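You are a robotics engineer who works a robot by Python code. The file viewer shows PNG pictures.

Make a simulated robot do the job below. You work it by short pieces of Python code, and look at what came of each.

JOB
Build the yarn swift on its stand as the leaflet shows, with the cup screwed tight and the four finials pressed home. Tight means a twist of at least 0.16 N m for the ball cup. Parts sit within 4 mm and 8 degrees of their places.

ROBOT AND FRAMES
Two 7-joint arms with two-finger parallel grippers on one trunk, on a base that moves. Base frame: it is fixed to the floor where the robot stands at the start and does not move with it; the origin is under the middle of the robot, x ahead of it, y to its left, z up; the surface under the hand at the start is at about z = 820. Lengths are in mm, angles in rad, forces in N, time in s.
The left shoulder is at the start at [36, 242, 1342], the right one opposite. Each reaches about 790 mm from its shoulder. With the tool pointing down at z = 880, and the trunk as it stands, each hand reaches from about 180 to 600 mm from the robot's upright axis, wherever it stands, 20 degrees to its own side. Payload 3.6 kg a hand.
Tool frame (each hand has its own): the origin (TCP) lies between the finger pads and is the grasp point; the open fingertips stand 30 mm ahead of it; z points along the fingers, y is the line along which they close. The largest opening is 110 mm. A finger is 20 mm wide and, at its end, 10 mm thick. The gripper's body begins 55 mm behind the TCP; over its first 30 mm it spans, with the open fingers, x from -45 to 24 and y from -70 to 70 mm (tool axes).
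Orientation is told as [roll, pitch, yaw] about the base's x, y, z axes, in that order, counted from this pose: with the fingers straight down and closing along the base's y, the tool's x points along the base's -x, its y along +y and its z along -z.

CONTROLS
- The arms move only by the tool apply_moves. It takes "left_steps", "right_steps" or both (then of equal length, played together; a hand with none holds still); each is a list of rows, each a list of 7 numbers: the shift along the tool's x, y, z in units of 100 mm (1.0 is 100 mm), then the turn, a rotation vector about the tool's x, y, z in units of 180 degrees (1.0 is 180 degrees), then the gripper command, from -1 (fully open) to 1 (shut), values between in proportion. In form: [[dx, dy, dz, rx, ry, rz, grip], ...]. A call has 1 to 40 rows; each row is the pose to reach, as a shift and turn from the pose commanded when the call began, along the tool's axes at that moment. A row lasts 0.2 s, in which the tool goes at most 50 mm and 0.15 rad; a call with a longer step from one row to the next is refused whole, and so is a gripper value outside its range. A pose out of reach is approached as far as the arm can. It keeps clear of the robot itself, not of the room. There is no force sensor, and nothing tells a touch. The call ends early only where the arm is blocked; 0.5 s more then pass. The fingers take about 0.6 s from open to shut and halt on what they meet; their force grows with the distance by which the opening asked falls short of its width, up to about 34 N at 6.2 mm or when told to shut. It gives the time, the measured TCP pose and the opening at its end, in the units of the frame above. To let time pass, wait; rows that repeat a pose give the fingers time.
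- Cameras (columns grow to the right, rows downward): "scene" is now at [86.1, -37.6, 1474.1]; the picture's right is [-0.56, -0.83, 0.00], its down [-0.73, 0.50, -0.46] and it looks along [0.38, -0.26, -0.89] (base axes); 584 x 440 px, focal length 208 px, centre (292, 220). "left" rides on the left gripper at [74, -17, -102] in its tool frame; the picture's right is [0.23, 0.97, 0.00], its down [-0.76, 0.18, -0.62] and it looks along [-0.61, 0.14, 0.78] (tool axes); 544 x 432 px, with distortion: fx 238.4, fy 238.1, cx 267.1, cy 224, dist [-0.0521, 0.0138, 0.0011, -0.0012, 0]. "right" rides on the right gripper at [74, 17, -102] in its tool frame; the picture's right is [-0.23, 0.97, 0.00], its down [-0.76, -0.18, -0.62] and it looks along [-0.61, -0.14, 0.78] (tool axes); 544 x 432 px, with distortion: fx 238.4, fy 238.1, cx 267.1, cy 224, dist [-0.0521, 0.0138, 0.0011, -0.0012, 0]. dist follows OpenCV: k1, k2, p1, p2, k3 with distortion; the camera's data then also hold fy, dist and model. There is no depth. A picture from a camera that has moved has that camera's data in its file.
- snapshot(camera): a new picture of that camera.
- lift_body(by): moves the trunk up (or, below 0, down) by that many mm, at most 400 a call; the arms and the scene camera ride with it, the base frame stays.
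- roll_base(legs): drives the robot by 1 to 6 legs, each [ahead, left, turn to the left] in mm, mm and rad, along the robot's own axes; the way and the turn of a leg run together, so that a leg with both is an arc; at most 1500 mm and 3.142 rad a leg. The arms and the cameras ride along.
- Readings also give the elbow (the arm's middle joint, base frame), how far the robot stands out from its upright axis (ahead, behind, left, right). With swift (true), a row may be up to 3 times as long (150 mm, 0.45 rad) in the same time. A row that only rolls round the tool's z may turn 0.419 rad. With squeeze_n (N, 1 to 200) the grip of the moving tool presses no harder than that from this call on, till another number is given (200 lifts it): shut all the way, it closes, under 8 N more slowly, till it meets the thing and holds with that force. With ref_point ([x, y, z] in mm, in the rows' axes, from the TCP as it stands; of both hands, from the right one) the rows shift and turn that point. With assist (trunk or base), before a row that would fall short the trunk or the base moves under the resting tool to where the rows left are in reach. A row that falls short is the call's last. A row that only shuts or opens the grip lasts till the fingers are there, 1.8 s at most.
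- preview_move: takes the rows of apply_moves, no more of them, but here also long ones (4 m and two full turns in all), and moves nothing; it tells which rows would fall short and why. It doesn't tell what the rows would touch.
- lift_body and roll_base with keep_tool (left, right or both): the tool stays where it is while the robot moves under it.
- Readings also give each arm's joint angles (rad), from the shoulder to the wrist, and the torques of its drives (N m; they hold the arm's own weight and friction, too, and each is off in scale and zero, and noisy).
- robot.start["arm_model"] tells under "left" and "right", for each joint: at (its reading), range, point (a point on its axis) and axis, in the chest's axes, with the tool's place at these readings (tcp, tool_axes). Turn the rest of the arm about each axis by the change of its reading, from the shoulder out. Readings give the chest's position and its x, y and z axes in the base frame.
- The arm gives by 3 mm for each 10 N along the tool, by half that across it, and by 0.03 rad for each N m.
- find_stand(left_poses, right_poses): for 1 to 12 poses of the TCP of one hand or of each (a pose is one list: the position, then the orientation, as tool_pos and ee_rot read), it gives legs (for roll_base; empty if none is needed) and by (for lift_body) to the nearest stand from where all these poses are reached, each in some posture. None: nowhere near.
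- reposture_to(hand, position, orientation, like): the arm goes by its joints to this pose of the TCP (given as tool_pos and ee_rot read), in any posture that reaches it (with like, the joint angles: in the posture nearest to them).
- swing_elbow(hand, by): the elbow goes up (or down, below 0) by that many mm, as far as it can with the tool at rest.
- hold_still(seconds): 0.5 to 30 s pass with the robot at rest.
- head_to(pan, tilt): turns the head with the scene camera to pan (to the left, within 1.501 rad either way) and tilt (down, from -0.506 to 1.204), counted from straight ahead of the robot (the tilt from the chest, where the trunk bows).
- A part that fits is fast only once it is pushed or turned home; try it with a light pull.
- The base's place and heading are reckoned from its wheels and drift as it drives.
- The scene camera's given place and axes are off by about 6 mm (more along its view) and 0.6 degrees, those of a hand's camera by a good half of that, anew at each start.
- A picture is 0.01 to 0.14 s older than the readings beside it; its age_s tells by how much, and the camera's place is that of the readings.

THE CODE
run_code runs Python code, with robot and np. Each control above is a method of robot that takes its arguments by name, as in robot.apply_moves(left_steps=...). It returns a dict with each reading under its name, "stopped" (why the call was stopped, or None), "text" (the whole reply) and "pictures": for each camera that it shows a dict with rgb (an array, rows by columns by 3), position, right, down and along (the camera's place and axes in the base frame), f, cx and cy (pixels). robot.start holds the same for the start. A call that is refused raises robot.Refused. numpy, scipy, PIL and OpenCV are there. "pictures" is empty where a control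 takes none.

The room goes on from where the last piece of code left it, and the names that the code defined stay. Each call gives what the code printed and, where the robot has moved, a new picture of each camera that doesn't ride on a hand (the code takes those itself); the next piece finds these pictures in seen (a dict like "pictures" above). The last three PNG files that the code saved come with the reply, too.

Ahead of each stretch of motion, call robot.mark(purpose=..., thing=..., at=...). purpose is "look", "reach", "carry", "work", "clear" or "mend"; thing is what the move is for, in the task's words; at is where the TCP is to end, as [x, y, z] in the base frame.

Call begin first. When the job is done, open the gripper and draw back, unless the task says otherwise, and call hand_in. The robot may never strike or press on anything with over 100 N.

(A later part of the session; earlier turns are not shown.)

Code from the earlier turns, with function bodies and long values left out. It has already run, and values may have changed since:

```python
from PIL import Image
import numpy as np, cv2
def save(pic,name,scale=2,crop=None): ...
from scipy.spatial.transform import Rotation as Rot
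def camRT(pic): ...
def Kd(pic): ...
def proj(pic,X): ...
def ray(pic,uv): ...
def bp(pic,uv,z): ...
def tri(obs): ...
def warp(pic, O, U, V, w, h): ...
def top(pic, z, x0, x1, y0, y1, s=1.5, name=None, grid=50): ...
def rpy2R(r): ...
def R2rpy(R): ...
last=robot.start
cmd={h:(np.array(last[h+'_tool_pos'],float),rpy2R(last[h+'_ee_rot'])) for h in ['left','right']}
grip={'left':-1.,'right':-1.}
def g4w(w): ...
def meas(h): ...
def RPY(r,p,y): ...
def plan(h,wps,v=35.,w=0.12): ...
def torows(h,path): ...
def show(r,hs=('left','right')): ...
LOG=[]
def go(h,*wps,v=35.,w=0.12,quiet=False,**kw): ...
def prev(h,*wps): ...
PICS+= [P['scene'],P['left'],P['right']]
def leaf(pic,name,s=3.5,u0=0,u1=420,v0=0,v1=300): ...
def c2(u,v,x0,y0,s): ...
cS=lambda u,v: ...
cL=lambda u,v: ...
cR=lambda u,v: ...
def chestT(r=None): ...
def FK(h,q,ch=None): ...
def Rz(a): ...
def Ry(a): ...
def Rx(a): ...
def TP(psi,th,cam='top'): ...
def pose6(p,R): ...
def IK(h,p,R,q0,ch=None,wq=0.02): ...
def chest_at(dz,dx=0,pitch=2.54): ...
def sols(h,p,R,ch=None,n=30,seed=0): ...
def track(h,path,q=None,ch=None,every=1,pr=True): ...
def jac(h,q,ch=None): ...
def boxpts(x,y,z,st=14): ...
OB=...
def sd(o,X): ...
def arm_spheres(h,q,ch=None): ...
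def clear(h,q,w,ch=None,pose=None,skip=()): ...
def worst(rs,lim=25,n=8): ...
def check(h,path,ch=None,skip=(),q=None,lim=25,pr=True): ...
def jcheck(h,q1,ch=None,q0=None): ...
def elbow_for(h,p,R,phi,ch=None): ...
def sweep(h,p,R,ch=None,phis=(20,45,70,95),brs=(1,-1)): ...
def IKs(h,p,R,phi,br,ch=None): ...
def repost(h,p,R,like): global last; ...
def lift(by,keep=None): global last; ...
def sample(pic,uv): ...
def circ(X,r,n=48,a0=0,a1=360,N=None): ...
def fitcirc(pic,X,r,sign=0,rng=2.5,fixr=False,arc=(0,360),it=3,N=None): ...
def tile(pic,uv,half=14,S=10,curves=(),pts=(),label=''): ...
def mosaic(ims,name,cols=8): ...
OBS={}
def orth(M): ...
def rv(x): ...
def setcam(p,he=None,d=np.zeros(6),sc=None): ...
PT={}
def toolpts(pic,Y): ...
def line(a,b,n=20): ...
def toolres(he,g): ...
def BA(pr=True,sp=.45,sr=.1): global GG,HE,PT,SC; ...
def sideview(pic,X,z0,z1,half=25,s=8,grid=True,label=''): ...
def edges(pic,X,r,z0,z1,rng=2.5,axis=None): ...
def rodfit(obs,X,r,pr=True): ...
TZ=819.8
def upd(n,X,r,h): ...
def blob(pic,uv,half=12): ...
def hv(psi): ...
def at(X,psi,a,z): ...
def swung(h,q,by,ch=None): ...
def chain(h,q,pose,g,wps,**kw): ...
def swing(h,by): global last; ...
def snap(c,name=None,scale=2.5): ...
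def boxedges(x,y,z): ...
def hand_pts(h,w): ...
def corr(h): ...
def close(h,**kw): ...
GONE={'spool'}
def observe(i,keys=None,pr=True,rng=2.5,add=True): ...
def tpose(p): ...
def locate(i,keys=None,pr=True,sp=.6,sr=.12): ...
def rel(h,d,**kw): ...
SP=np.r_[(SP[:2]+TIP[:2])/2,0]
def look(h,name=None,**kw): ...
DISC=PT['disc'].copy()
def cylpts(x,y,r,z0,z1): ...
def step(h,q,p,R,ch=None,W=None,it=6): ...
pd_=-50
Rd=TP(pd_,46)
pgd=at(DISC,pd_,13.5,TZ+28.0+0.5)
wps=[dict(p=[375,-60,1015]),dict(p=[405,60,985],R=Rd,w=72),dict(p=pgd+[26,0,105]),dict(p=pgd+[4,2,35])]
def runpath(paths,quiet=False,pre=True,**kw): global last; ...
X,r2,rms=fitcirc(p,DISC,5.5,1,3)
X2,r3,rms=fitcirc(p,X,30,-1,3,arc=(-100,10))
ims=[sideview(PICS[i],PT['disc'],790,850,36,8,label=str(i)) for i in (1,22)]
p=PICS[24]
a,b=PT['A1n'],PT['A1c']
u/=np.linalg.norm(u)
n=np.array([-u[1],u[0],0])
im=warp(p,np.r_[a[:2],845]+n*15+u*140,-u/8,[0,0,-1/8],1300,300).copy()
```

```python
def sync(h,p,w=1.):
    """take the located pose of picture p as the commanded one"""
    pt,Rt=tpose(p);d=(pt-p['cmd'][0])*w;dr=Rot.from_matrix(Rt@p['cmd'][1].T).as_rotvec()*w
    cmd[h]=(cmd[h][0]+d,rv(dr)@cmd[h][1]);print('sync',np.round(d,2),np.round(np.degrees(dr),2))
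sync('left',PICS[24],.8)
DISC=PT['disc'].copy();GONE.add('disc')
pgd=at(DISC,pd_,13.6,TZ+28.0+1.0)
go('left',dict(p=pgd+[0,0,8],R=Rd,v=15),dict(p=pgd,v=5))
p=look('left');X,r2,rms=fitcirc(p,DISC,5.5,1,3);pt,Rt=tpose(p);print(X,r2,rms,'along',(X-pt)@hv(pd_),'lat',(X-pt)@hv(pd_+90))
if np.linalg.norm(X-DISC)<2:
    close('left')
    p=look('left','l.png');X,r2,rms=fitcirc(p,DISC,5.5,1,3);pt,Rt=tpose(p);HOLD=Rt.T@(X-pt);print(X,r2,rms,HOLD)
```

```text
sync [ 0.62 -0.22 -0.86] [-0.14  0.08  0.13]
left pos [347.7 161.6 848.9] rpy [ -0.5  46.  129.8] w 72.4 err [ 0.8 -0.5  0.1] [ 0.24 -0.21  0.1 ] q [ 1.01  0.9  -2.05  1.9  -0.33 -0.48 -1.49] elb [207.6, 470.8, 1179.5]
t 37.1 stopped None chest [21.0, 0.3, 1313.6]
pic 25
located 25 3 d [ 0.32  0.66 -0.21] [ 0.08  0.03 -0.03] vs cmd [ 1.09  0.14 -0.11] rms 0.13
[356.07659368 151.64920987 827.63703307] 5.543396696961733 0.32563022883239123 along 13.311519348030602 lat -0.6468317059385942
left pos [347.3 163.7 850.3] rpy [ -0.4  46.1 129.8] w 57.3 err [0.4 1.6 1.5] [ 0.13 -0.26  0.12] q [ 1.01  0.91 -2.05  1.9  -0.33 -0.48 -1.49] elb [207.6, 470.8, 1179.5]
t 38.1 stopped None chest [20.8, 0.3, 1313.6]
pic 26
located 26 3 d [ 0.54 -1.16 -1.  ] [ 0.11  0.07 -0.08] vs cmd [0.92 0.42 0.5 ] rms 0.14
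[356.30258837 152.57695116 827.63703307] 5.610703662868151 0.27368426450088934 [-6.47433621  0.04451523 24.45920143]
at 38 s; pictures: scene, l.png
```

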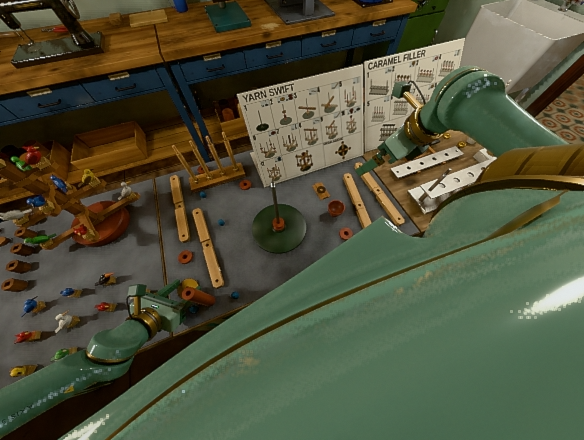

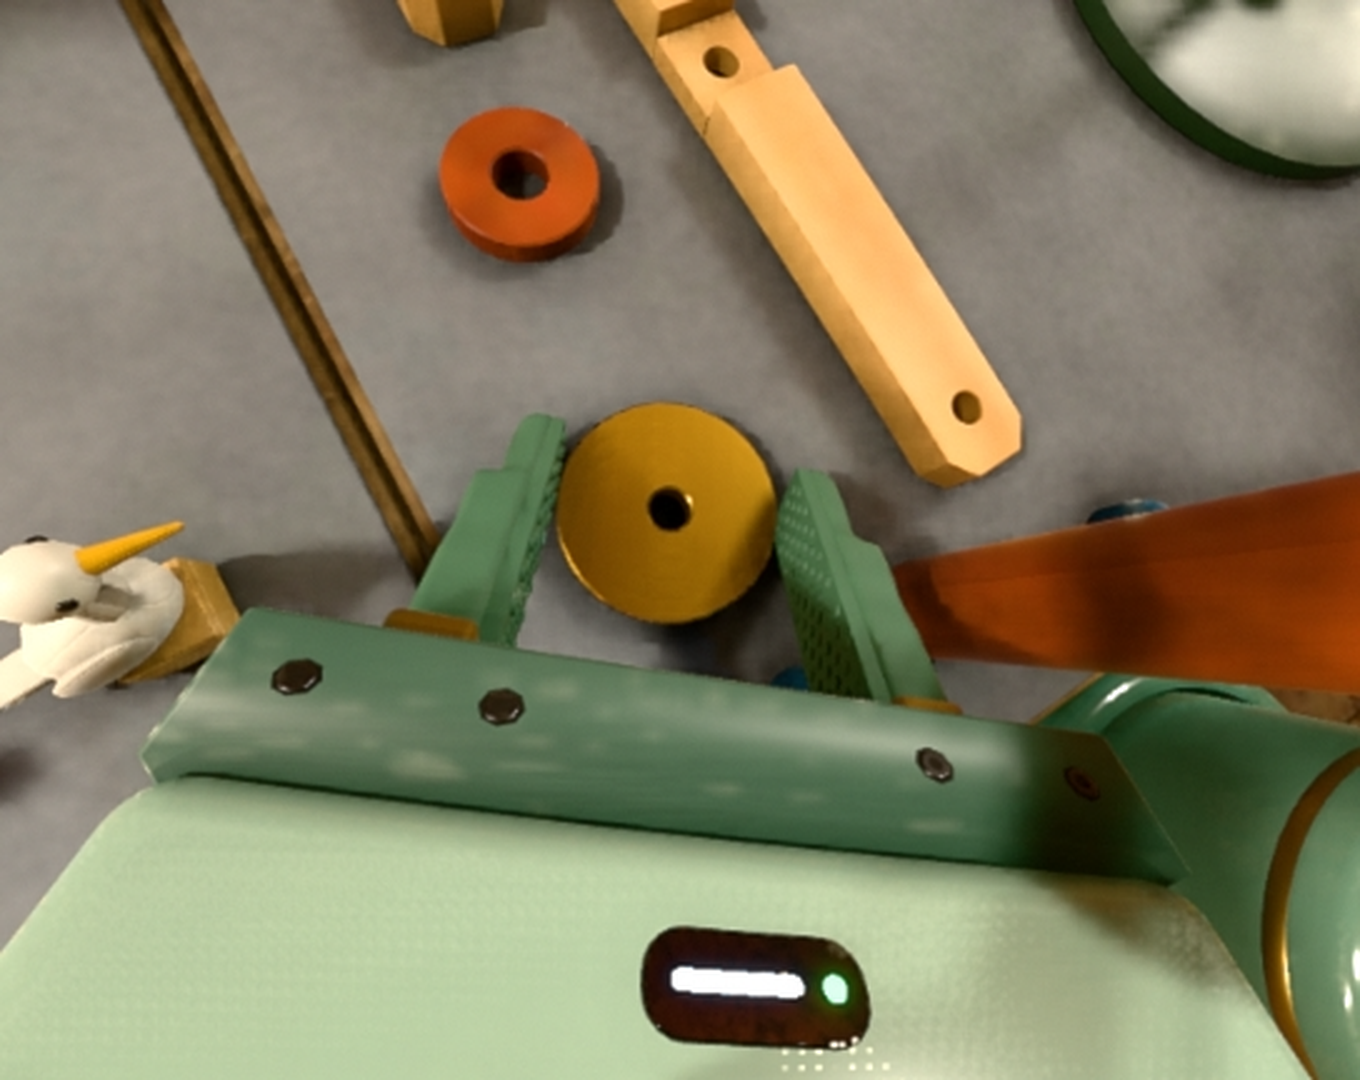

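```python
del OB['disc'];OB['spindle']=('cyl',SP[0],SP[1],5,TZ,1062.4);TIP=PT['tip'].copy()
def place(hold,R,X): return np.array(X,float)-R@hold
Rs=TP(-55,46);Rs=Rz(-5)@tpose(PICS[26])[1]
ptop=place(HOLD,Rs,TIP+[0,0,7.8+6])
wps=[dict(p=pgd+[3,2,30],v=20),dict(p=pgd+[28,-5,130]),dict(p=[385,10,1085]),dict(p=ptop+[0,35,14],R=Rs),dict(p=ptop+[0,5,5],v=20),dict(p=ptop,v=8)]
check('left',plan('left',wps+[dict(p=ptop-[0,0,205])]),lim=25)
prev('left',*wps,dict(p=ptop-[0,0,207]),dict(p=ptop-[0,0,190]-hv(-55)*45))
robot.mark(purpose='carry',thing='disc',at=list(map(float,ptop-[0,0,207])))
go('left',*wps)
p=look('left','l.png');pt,Rt=tpose(p);X,r2,rms=fitcirc(p,pt+Rt@HOLD,5.5,0,3);print(X-(pt+Rt@HOLD),r2,rms,'to tip',X-TIP)
mosaic([tile(p,proj(p,X),16,25,[circ(X,5.5)[0],circ(TIP,3)[0],circ(X-[0,0,7.8],5.5)[0]]),tile(p,proj(p,X),55,7.2,[circ(X,28.6)[0]])],'m.png')
```

```text
rows 24 ikerr 0.0 margin [1.28 0.38 0.36 0.2  1.88 1.75 1.21] min|j6| 0.49 qend [ 1.13 -0.02 -2.01  1.51  0.42 -0.86 -1.59] elbow [ 308.  210. 1152.]
  clear: [(('fing', 'spindle'), -5, 18), (('fing', 'spoolS'), 3, 23), (('cam', 'spindle'), 6, 22), (('body', 'tube'), 10, 0), (('body', 'birds3'), 16, 0), (('fing', 'table'), 16, 0)]
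every row is in reach
left pos [ 364.9 -161.1 1097.8] rpy [ -0.8  46.  124.4] w 57.3 err [-0.9 -0.4 -0. ] [ 0.09 -0.26 -0.02] q [ 1.74 -0.01 -1.93  1.93  0.95 -1.04 -1.43] elb [351.8, 211.0, 1336.6]
t 42.2 stopped None chest [21.1, 0.2, 1314.1]
pic 27
located 27 12 d [-0.31 -0.22 -0.54] [0.03 0.02 0.06] vs cmd [-1.18 -0.64 -0.57] rms 0.12
[-0.2408599   1.01576033  0.        ] 4.816827578570365 0.22898177662722094 to tip [-1.32357934  0.42668926 13.24194405]
at 42 s; pictures: scene, l.png, m.png
```

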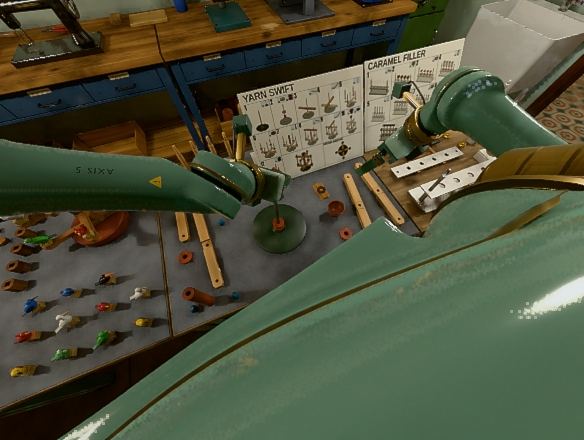

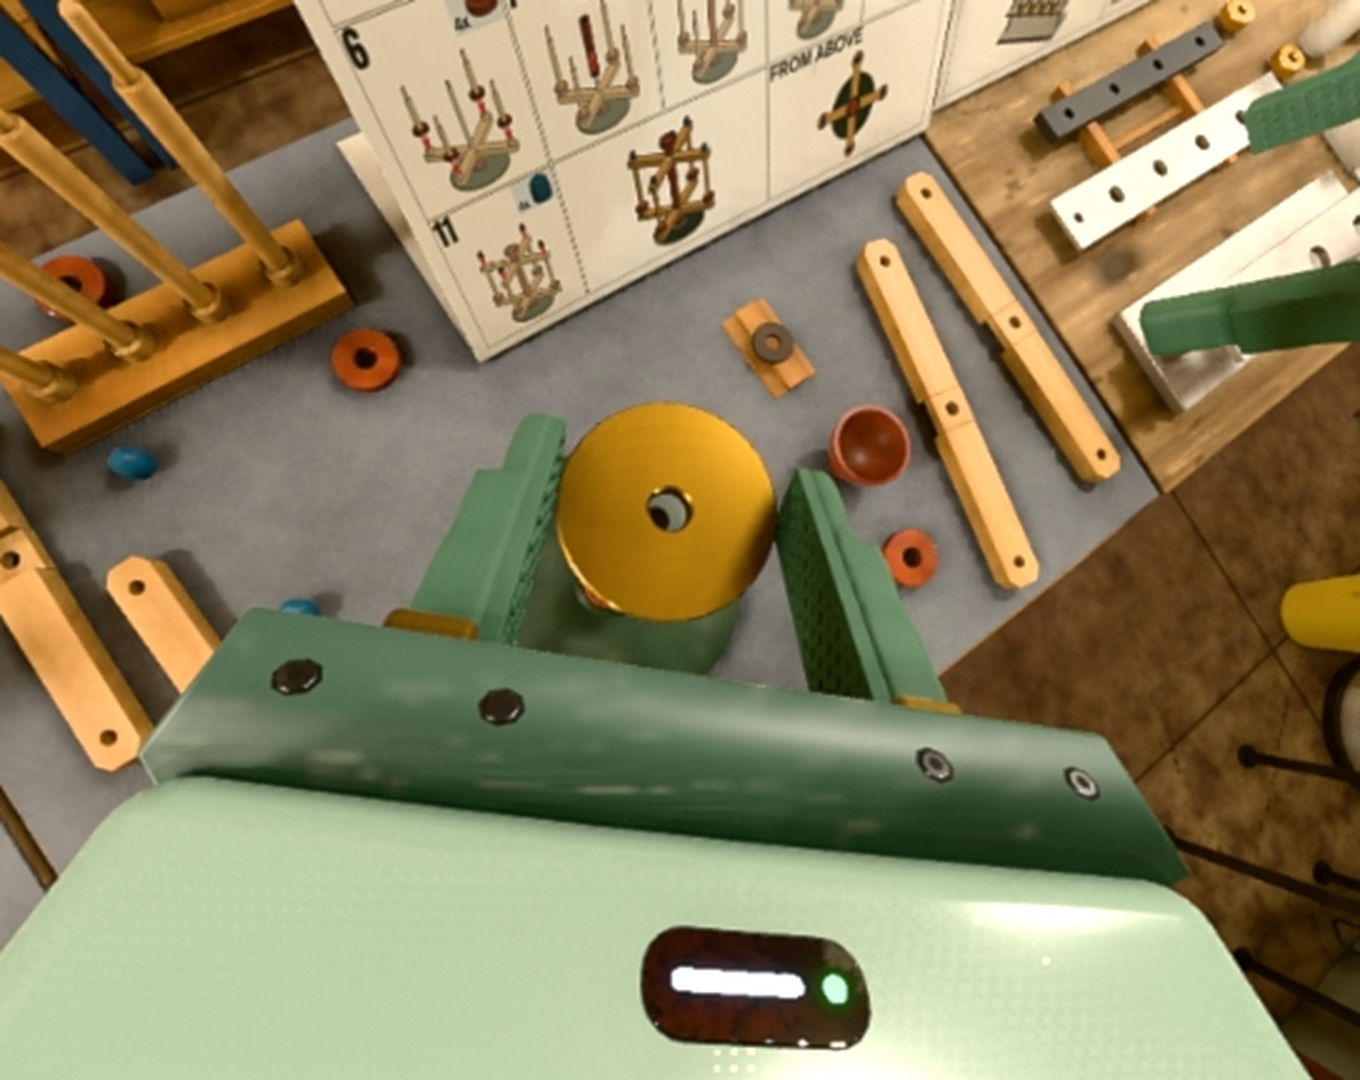

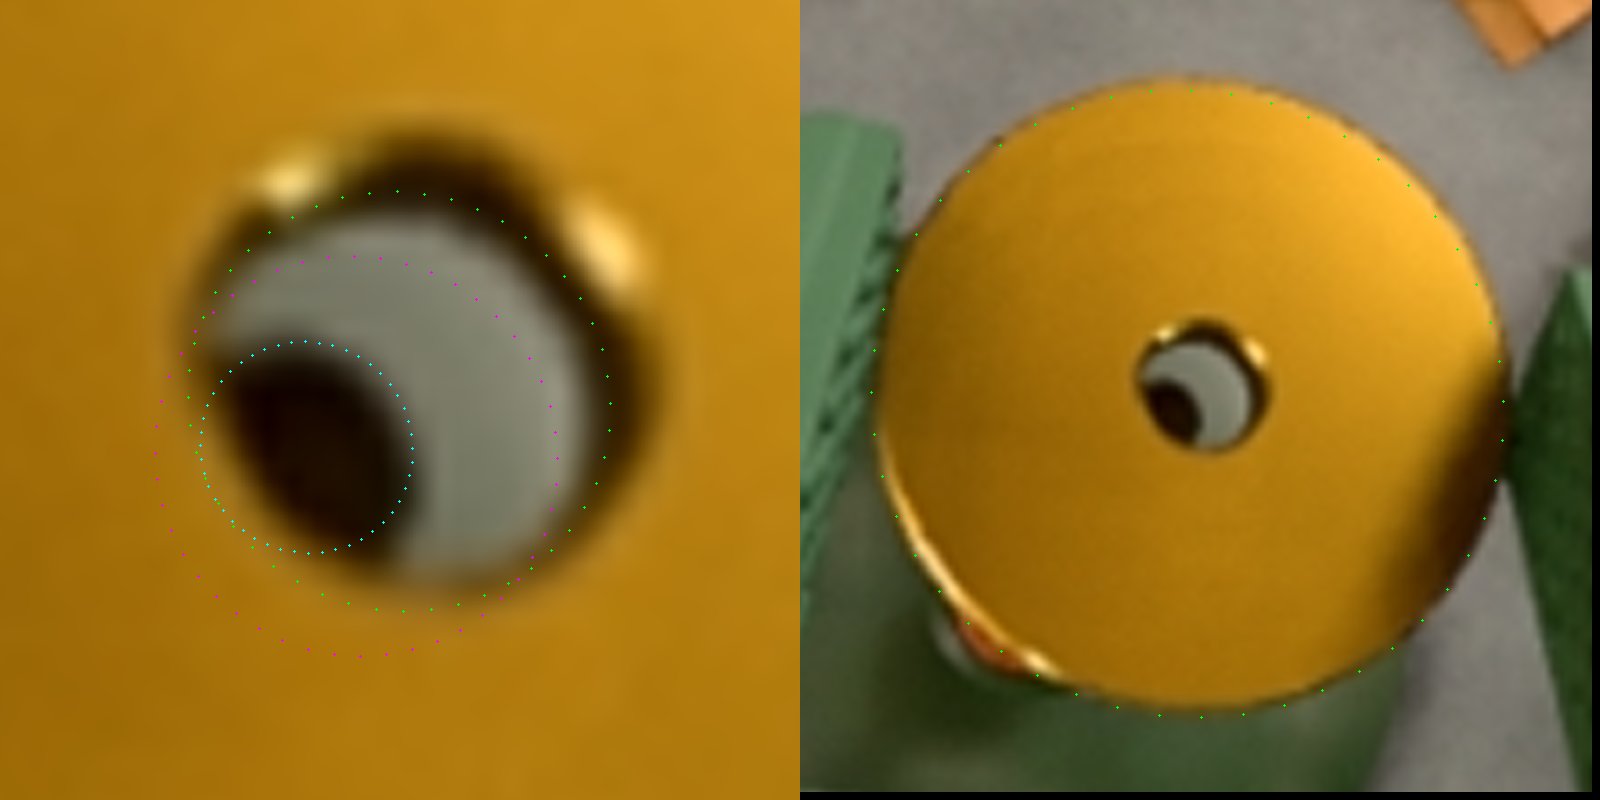

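```python
X=pt+Rt@HOLD;d=np.r_[(TIP-X)[:2],0];print(d)
go('left',rel('left',d+[0,0,-3]),rel('left',d+[0,0,-26],v=6))
p=look('left');pt,Rt=tpose(p);X=pt+Rt@HOLD;print(X-TIP)
mosaic([tile(p,proj(p,X),55,7.2,[circ(X,28.6)[0],circ(X,5.5)[0]])],'m.png')
```

```text
[1.08271944 0.58907107 0.        ]
left pos [ 366.3 -160.8 1071. ] rpy [ -0.8  45.9 124.5] w 57.3 err [-0.6 -0.7 -0.8] [ 0.19 -0.19  0.04] q [ 1.67 -0.02 -1.97  1.9   0.87 -1.04 -1.42] elb [352.5, 209.8, 1314.3]
t 43.7 stopped None chest [21.1, 0.1, 1314.1]
pic 28
located 28 12 d [-0.8   0.19  0.62] [-0.05  0.02  0.05] vs cmd [-1.36 -0.52 -0.21] rms 0.09
[ -0.19393803   0.13508015 -12.41732413]
at 44 s; pictures: scene, m.png
```

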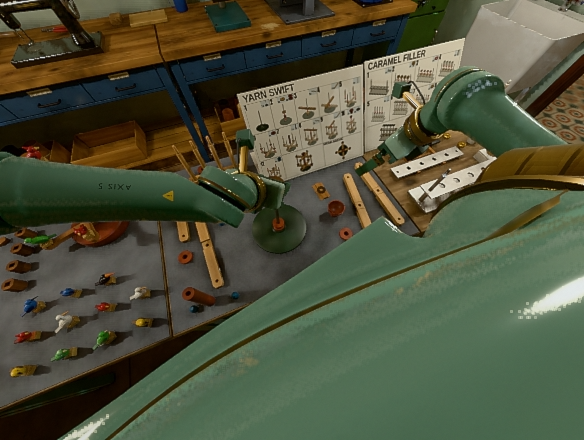

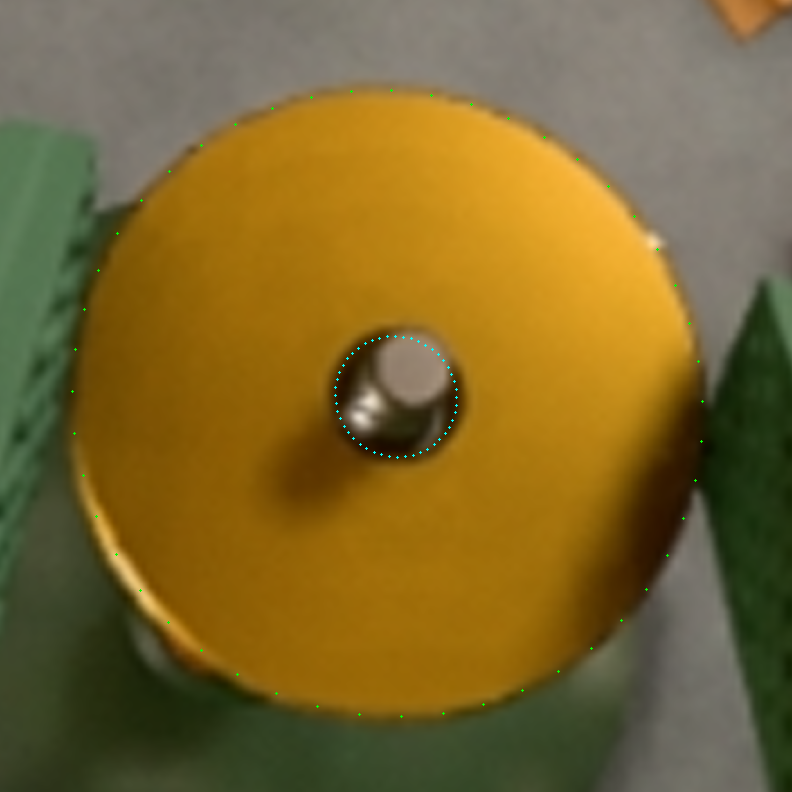

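```python
def chest_lift(L):  # L: lift counted from the start height
    dx=np.interp(L,[-450,-170,-30,0,150],[130,57.5,21.5,16,-12]);pi=np.interp(L,[-450,-170,-30,0,150],[20,9.1,3.45,2.55,-2])
    return Ry(pi),np.array([dx,0,1342.5+L])
def adir(a):
    u=PT[a+'f']-PT[a+'n'];return np.degrees(np.arctan2(u[1],u[0]))
print({a:round(adir(a),1) for a in ['A1','A2','B1','B2']})
def corner(th): t=np.radians(th);return 30*np.sin(t)-10*np.cos(t),30*np.cos(t)+10*np.sin(t)
for L in (-30,40):
  for th,hb in ((40,40),(40,50),(32,50)):
    a,dz=corner(th);off=a+40
    ch=chest_lift(L);hp=adir('B1');pgB=at(PT['B1c'],hp,off,TZ+dz+2)
    print(L,th,hb)
    q,po,g=chain('right',np.array(last['right_joint angles']),cmd['right'],-1,[dict(p=pgB+[0,0,100],R=TP(hp,th),w=50),dict(p=pgB)],ch=ch,skip=('B1','table'),lim=15)
    q,po,g=chain('right',q,po,g4w(28),[dict(p=pgB+[0,0,80]),dict(p=at(SP,hb,off+20,1110)+[40,-40,0],R=TP(hb-15,th)),dict(p=at(SP,hb,off,1105),R=TP(hb,th))],ch=ch,skip=('B1','table'),lim=15)
    q,po,g=chain('right',q,po,g4w(28),[dict(p=at(SP,hb,off,900))],ch=ch,skip=('B1','table'),lim=15)
```

```text
{'A1': -9.1, 'A2': -12.2, 'B1': -23.1, 'B2': -12.1}
-30 40 40
  rows 9 ikerr 0.0 margin [0.44 0.55 1.82 0.04 1.36 1.19 0.38] min|j6| 0.85 qend [-0.7   0.19  0.34  2.09  0.4  -0.85 -2.61] elbow [-148. -311. 1071.]
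  clear: []
  rows 14 ikerr 39.0 margin [0.39 0.63 2.13 0.   1.37 1.06 0.46] min|j6| 0.93 qend [ 0.09  0.83 -0.11  2.51  1.49 -1.79 -2.37] elbow [  76. -470. 1100.]
  clear: []
  rows 6 ikerr 22.1 margin [0.93 1.07 2.12 0.   1.51 1.14 0.12] min|j6| 0.95 qend [-0.18  0.8  -0.45  2.16  0.8  -0.95 -2.88] elbow [  13. -457. 1086.]
  clear: []
-30 40 50
  rows 9 ikerr 0.0 margin [0.44 0.55 1.82 0.04 1.36 1.19 0.38] min|j6| 0.85 qend [-0.7   0.19  0.34  2.09  0.4  -0.85 -2.61] elbow [-148. -311. 1071.]
  clear: []
  rows 15 ikerr 17.3 margin [0.39 0.63 2.13 0.   1.28 1.35 0.37] min|j6| 0.93 qend [ 0.13  1.02 -0.15  2.51  1.58 -1.52 -2.64] elbow [  81. -506. 1148.]
  clear: []
  rows 6 ikerr 6.3 margin [1.03 1.29 1.89 0.02 1.39 1.4  0.  ] min|j6| 0.78 qend [ 0.03  1.   -0.67  2.09  0.97 -0.78 -3.  ] elbow [  58. -493. 1126.]
  clear: []
-30 32 50
  rows 8 ikerr 0.0 margin [0.46 0.64 1.83 0.06 1.36 1.18 0.44] min|j6| 1.11 qend [-0.64  0.24  0.36  2.11  0.56 -1.11 -2.56] elbow [-131. -325. 1063.]
  clear: []
  rows 15 ikerr 7.1 margin [0.47 0.66 2.1  0.   1.12 0.95 0.5 ] min|j6| 1.2 qend [ 0.31  0.89 -0.24  2.5   1.75 -1.91 -2.42] elbow [ 119. -480. 1124.]
  clear: []
  rows 6 ikerr 6.3 margin [1.07 1.09 2.13 0.04 1.25 0.99 0.  ] min|j6| 1.24 qend [-0.05  0.77 -0.44  2.11  1.08 -1.24 -3.  ] elbow [  41. -450. 1077.]
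  clear: [(('cam', 'spindle'), 8, 5)]
40 40 40
  rows 9 ikerr 0.0 margin [0.43 0.62 2.05 0.22 1.6  1.35 0.37] min|j6| 0.63 qend [-0.62  0.24  0.23  1.8   0.22 -0.63 -2.56] elbow [-130. -321. 1124.]
  clear: []
  rows 14 ikerr 0.0 margin [0.43 0.66 2.27 0.04 1.67 1.32 0.39] min|j6| 0.72 qend [-0.08  0.81 -0.22  2.47  1.19 -1.49 -2.61] elbow [  33. -464. 1161.]
  clear: []
  rows 6 ikerr 0.0 margin [0.98 1.19 1.77 0.11 1.78 1.49 0.18] min|j6| 0.64 qend [ 0.01  0.85 -0.8   1.88  0.61 -0.64 -2.79] elbow [  45. -463. 1161.]
  clear: []
40 40 50
  rows 9 ikerr 0.0 margin [0.43 0.62 2.05 0.22 1.6  1.35 0.37] min|j6| 0.63 qend [-0.62  0.24  0.23  1.8   0.22 -0.63 -2.56] elbow [-130. -321. 1124.]
  clear: []
  rows 15 ikerr 0.0 margin [0.42 0.66 2.17 0.12 1.56 1.65 0.2 ] min|j6| 0.72 qend [ 0.06  1.08 -0.4   2.39  1.31 -1.18 -2.8 ] elbow [  61. -512. 1227.]
  clear: []
  rows 6 ikerr 0.0 margin [1.18 1.38 1.42 0.19 1.65 1.77 0.01] min|j6| 0.46 qend [ 0.31  0.98 -1.15  1.82  0.78 -0.46 -2.96] elbow [  95. -485. 1197.]
  clear: []
40 32 50
  rows 8 ikerr 0.0 margin [0.49 0.67 2.07 0.23 1.61 1.34 0.4 ] min|j6| 0.88 qend [-0.58  0.28  0.24  1.82  0.41 -0.88 -2.56] elbow [-116. -334. 1120.]
  clear: []
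  rows 15 ikerr 0.0 margin [0.49 0.7  2.25 0.14 1.39 1.16 0.32] min|j6| 0.97 qend [ 0.11  0.83 -0.29  2.37  1.47 -1.71 -2.68] elbow [  75. -466. 1168.]
  clear: []
  rows 6 ikerr 5.3 margin [1.12 1.17 1.68 0.2  1.5  1.25 0.  ] min|j6| 0.83 qend [ 0.18  0.87 -0.89  1.84  0.94 -0.83 -3.  ] elbow [  80. -465. 1169.]
  clear: [(('cam', 'spindle'), 8, 5)]
at 44 s; pictures: none, as the robot has not moved
```

```python
p=PICS[28];X=tpose(p)[0]+tpose(p)[1]@HOLD
dz=869.6-X[2];p1=cmd['left'][0]+[0.3,0,dz]
go('left',rel('left',[.1,0,-20],v=12),dict(p=p1+[0,0,10],v=25),dict(p=p1,v=6))
p=look('left');pt,Rt=tpose(p);X=pt+Rt@HOLD;print(X-SP)
ims=[tile(p,proj(p,X),55,7.2,[circ(X,28.6)[0],circ(X,5.5)[0]])]
OB['discS']=('cyl',SP[0],SP[1],28.6,861,869.5)
thA=40;aA,dzA=corner(thA);hA=adir('A1');RA=TP(hA,thA);pgA=at(PT['A1c'],hA,aA+34,TZ+dzA+2)
robot.mark(purpose='clear',thing='disc',at=list(map(float,p1-hv(-55)*45+[0,0,25])))
go('left',dict(w=70,n=2),dict(p=p1-hv(-55)*20+[0,0,14],v=20),dict(p=p1-hv(-55)*50+[0,0,30]))
p=look('left','l.png');X=np.r_[SP[:2],869.4]
ims.append(tile(p,proj(p,X),55,7.2,[circ(X,28.6)[0],circ(X,5.5)[0]]));mosaic(ims,'m.png')
wps=[dict(p=[395,-40,950],w=56),dict(p=pgA+[8,-5,75],R=RA,w=48),dict(p=pgA+[0,0,30])]
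check('left',plan('left',wps+[dict(p=pgA)]),lim=45)
```

```text
left pos [ 366.9 -160.5  891.3] rpy [ -0.8  45.9 124.6] w 57.3 err [-0.3 -0.4 -0.2] [ 0.19 -0.19  0.09] q [ 1.23 -0.08 -2.15  1.5   0.38 -0.84 -1.4 ] elb [322.1, 191.6, 1179.5]
t 46.3 stopped None chest [20.9, 0.3, 1313.6]
pic 29
located 29 3 d [-0.39  0.49 -0.05] [-0.    0.04 -0.04] vs cmd [-0.64  0.08 -0.23] rms 0.05
[  0.625827     0.55721821 869.57807446]
left pos [ 339.  -119.3  921.5] rpy [ -0.7  45.9 124.6] w 70.6 err [ 0.5 -0.2  0. ] [ 0.14 -0.13  0.01] q [ 1.28  0.06 -2.13  1.79  0.39 -1.   -1.35] elb [326.3, 240.7, 1190.0]
t 48.0 stopped None chest [20.8, 0.6, 1313.6]
pic 30
located 30 7 d [-0.75  0.74 -0.55] [-0.08 -0.08  0.13] vs cmd [-0.23  0.58 -0.53] rms 0.08
  rows 13 ikerr 0.0 margin [1.56 0.55 0.43 0.55 2.16 1.28 1.5 ] min|j6| 0.79 qend [ 1.05  0.37 -2.    1.74  0.5  -1.41 -0.91] elbow [ 286.  330. 1139.]
  clear: [(('wrist', 'tube'), -26, 12), (('body', 'tube'), -15, 12), (('fore', 'tube'), -10, 12), (('fing', 'table'), 2, 12), (('fing', 'A1'), 7, 12), (('fing', 'ring2'), 19, 12), (('body', 'A1'), 28, 12), (('fing', 'spindle'), 40, 0)]
at 48 s; pictures: scene, l.png, m.png
```

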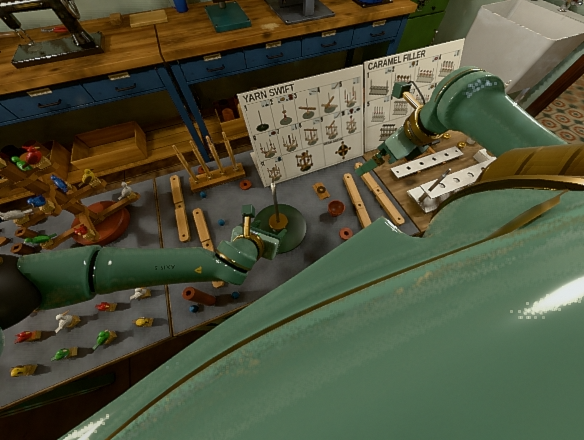

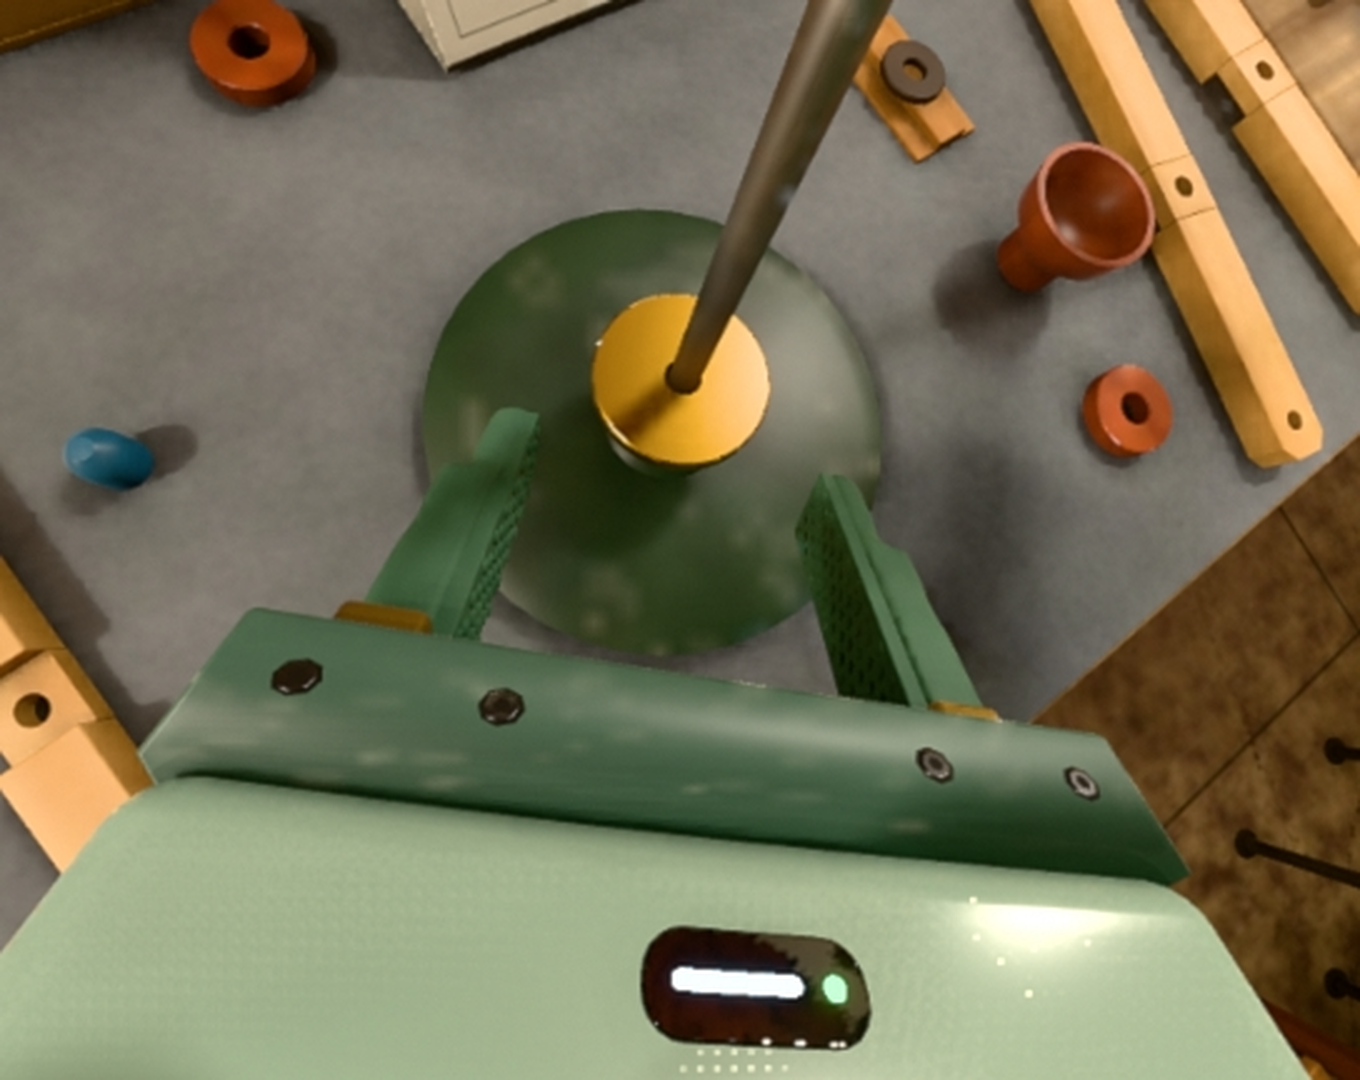

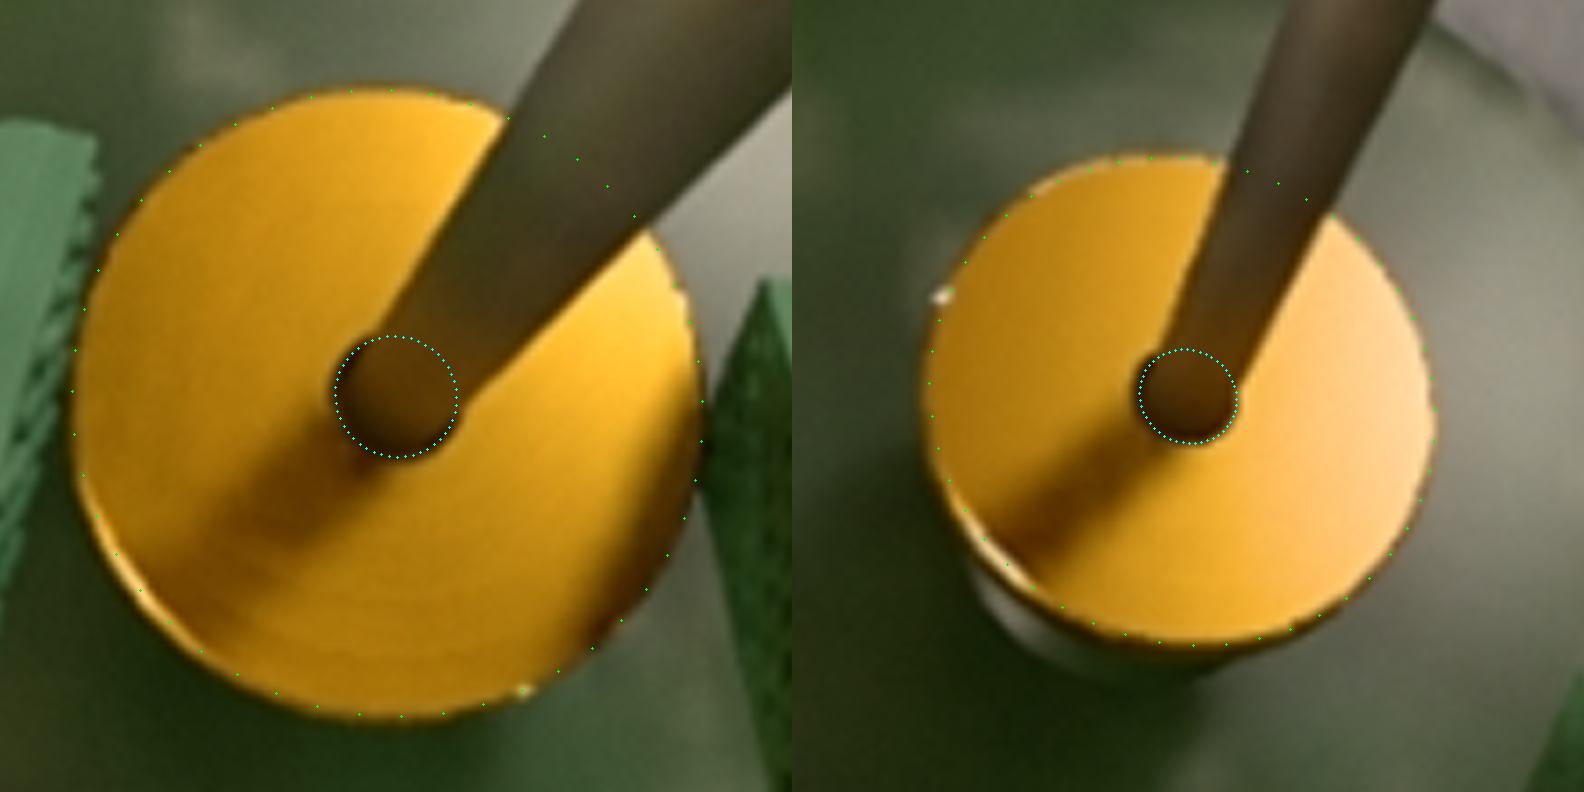

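```python
sync('left',PICS[30],.6)
hA=adir('A2');RA=TP(hA,thA);pgA=at(PT['A2c'],hA,aA+36,TZ+dzA+2)
wps=[dict(p=[400,-50,965],w=56),dict(p=pgA+[-50,-20,95],R=RA,w=48),dict(p=pgA+[-5,0,32])]
check('left',plan('left',wps+[dict(p=pgA)]),lim=45)
Rs=TP(-52,thA);pt_=at(SP,-52,aA+36,1062.4+6+dzA+2)
prev('left',*wps,dict(p=pgA),dict(p=pgA+[-30,5,200]),dict(p=pt_+[0,30,15],R=Rs),dict(p=pt_),dict(p=pt_-[0,0,199]),dict(p=pt_-[0,0,150]-hv(-52)*20))
```

```text
sync [-0.14  0.35 -0.32] [ 0.04 -0.12  0.08]
  rows 14 ikerr 0.0 margin [1.52 0.55 0.44 0.62 2.06 1.82 1.5 ] min|j6| 0.65 qend [ 1.23  0.19 -2.07  1.02  0.69 -0.65 -1.46] elbow [ 322.  276. 1180.]
  clear: [(('fing', 'table'), 2, 13), (('fing', 'A1'), 6, 13), (('fing', 'A2'), 7, 13), (('body', 'birdtree'), 27, 13), (('body', 'A1'), 28, 13), (('body', 'A2'), 28, 13), (('fing', 'spindle'), 36, 0), (('fing', 'birdtree'), 43, 13)]
every row is in reach
at 48 s; pictures: scene
```

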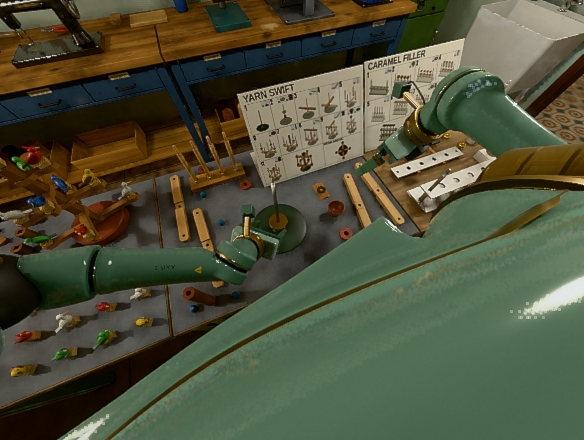

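```python
robot.mark(purpose='reach',thing='lower crossarm with the notch up',at=list(map(float,pgA)))
go('left',dict(p=[400,-50,965],w=56),dict(p=pgA+[-75,10,85],R=RA,w=48))
p=look('left','l.png')
ims=[tile(p,proj(p,PT[k]),14,14,label=k) for k in ('A2n','A2c','A2f','A1f')]
mosaic(ims,'m.png')
```

```text
left pos [518.1  92.2 935.9] rpy [  0.   40.  167.7] w 47.8 err [ 0.6 -1.9 -0.3] [-0.01 -0.05 -0.1 ] q [ 1.44  0.43 -2.1   1.69  0.71 -1.05 -1.16] elb [327.0, 350.0, 1244.9]
t 50.6 stopped None chest [20.7, 0.3, 1313.6]
pic 31
located 31 4 d [-0.57  0.79 -0.21] [0.04 0.05 0.16] vs cmd [ 0.06 -1.1  -0.52] rms 0.09
at 51 s; pictures: scene, l.png, m.png
```

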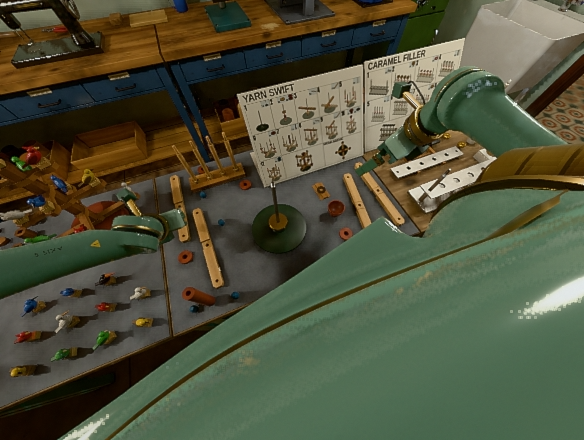

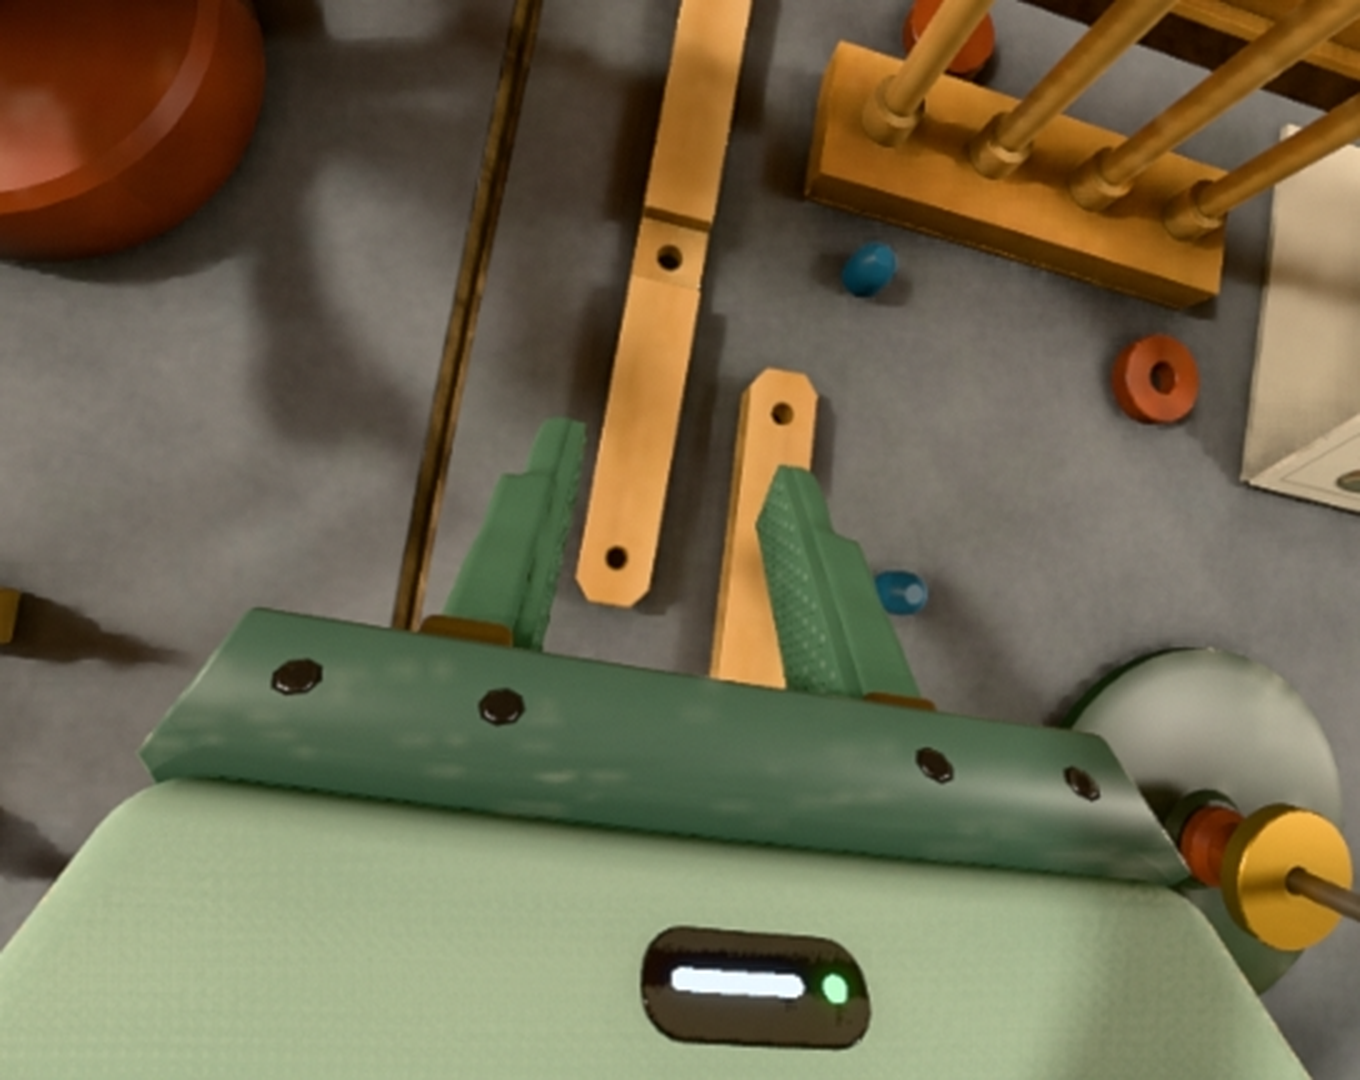

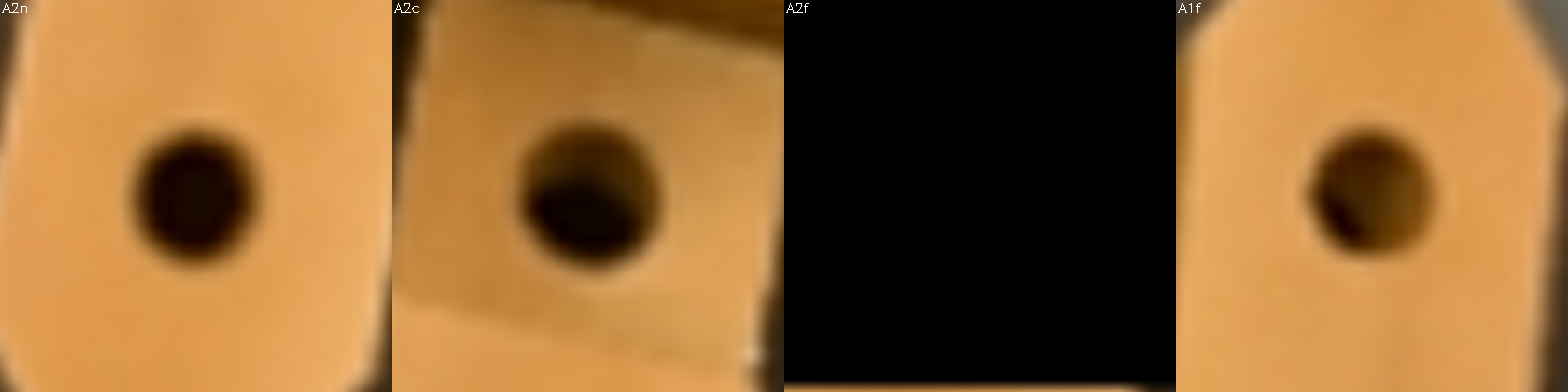

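```python
observe(31);sync('left',PICS[31],.7)
go('left',dict(p=pgA+[-12,2,34],R=RA),dict(p=pgA+[0,0,10],v=16),dict(p=pgA,v=6))
p=look('left');X,r2,rms=fitcirc(p,PT['A2c'],5.3,1,3);pt,Rt=tpose(p);print(X-PT['A2c'],r2,rms,'along',(X-pt)@hv(hA),'lat',(X-pt)@hv(hA+90))
GONE|={'A2c','A2n','A2f'}
if np.linalg.norm(X-PT['A2c'])<2:
    close('left')
    p=look('left','l.png');X,r2,rms=fitcirc(p,PT['A2c'],5.3,1,3);pt,Rt=tpose(p);HOLD=Rt.T@(X-pt);print(X,r2,rms,HOLD);PG=p
```

```text
31 {'A1f': (-0.0, -0.1), 'A2c': (0.2, 0.0), 'A2n': (-0.1, 0.0), 'ring1': (-0.0, 0.1)}
sync [ 0.04 -0.77 -0.36] [0.02 0.   0.04]
left pos [592.6  82.9 851. ] rpy [ -0.1  40.2 167.7] w 47.8 err [ 0.1 -1.2 -0.2] [ 0.04 -0.24 -0.03] q [ 1.26  0.18 -2.13  1.03  0.68 -0.63 -1.41] elb [326.1, 272.2, 1185.9]
t 52.5 stopped None chest [21.0, 0.4, 1313.6]
pic 32
located 32 1 d [-0.13  0.56 -0.15] [0.01 0.01 0.02] vs cmd [ 0.   -0.63 -0.36] rms 0.03
[-0.02038348 -0.03461546  0.        ] 5.380810567327923 0.10332957526088403 along 47.47778059536314 lat 0.5756967635688204
left pos [592.4  83.  851.3] rpy [ -0.1  40.2 167.7] w 26.7 err [-0.1 -1.1  0.1] [ 0.04 -0.24 -0.03] q [ 1.26  0.18 -2.13  1.03  0.68 -0.63 -1.41] elb [326.1, 272.2, 1185.9]
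t 53.5 stopped None chest [20.5, 0.4, 1313.6]
pic 33
located 33 1 d [-0.04  0.41 -0.2 ] [ 0.01 -0.   -0.01] vs cmd [-0.12 -0.68 -0.11] rms 0.02
[638.41839559  73.36166489 827.84889372] 5.420879813035723 0.13128287131537136 [20.98273221  0.10494375 48.19634164]
at 54 s; pictures: scene, l.png
```

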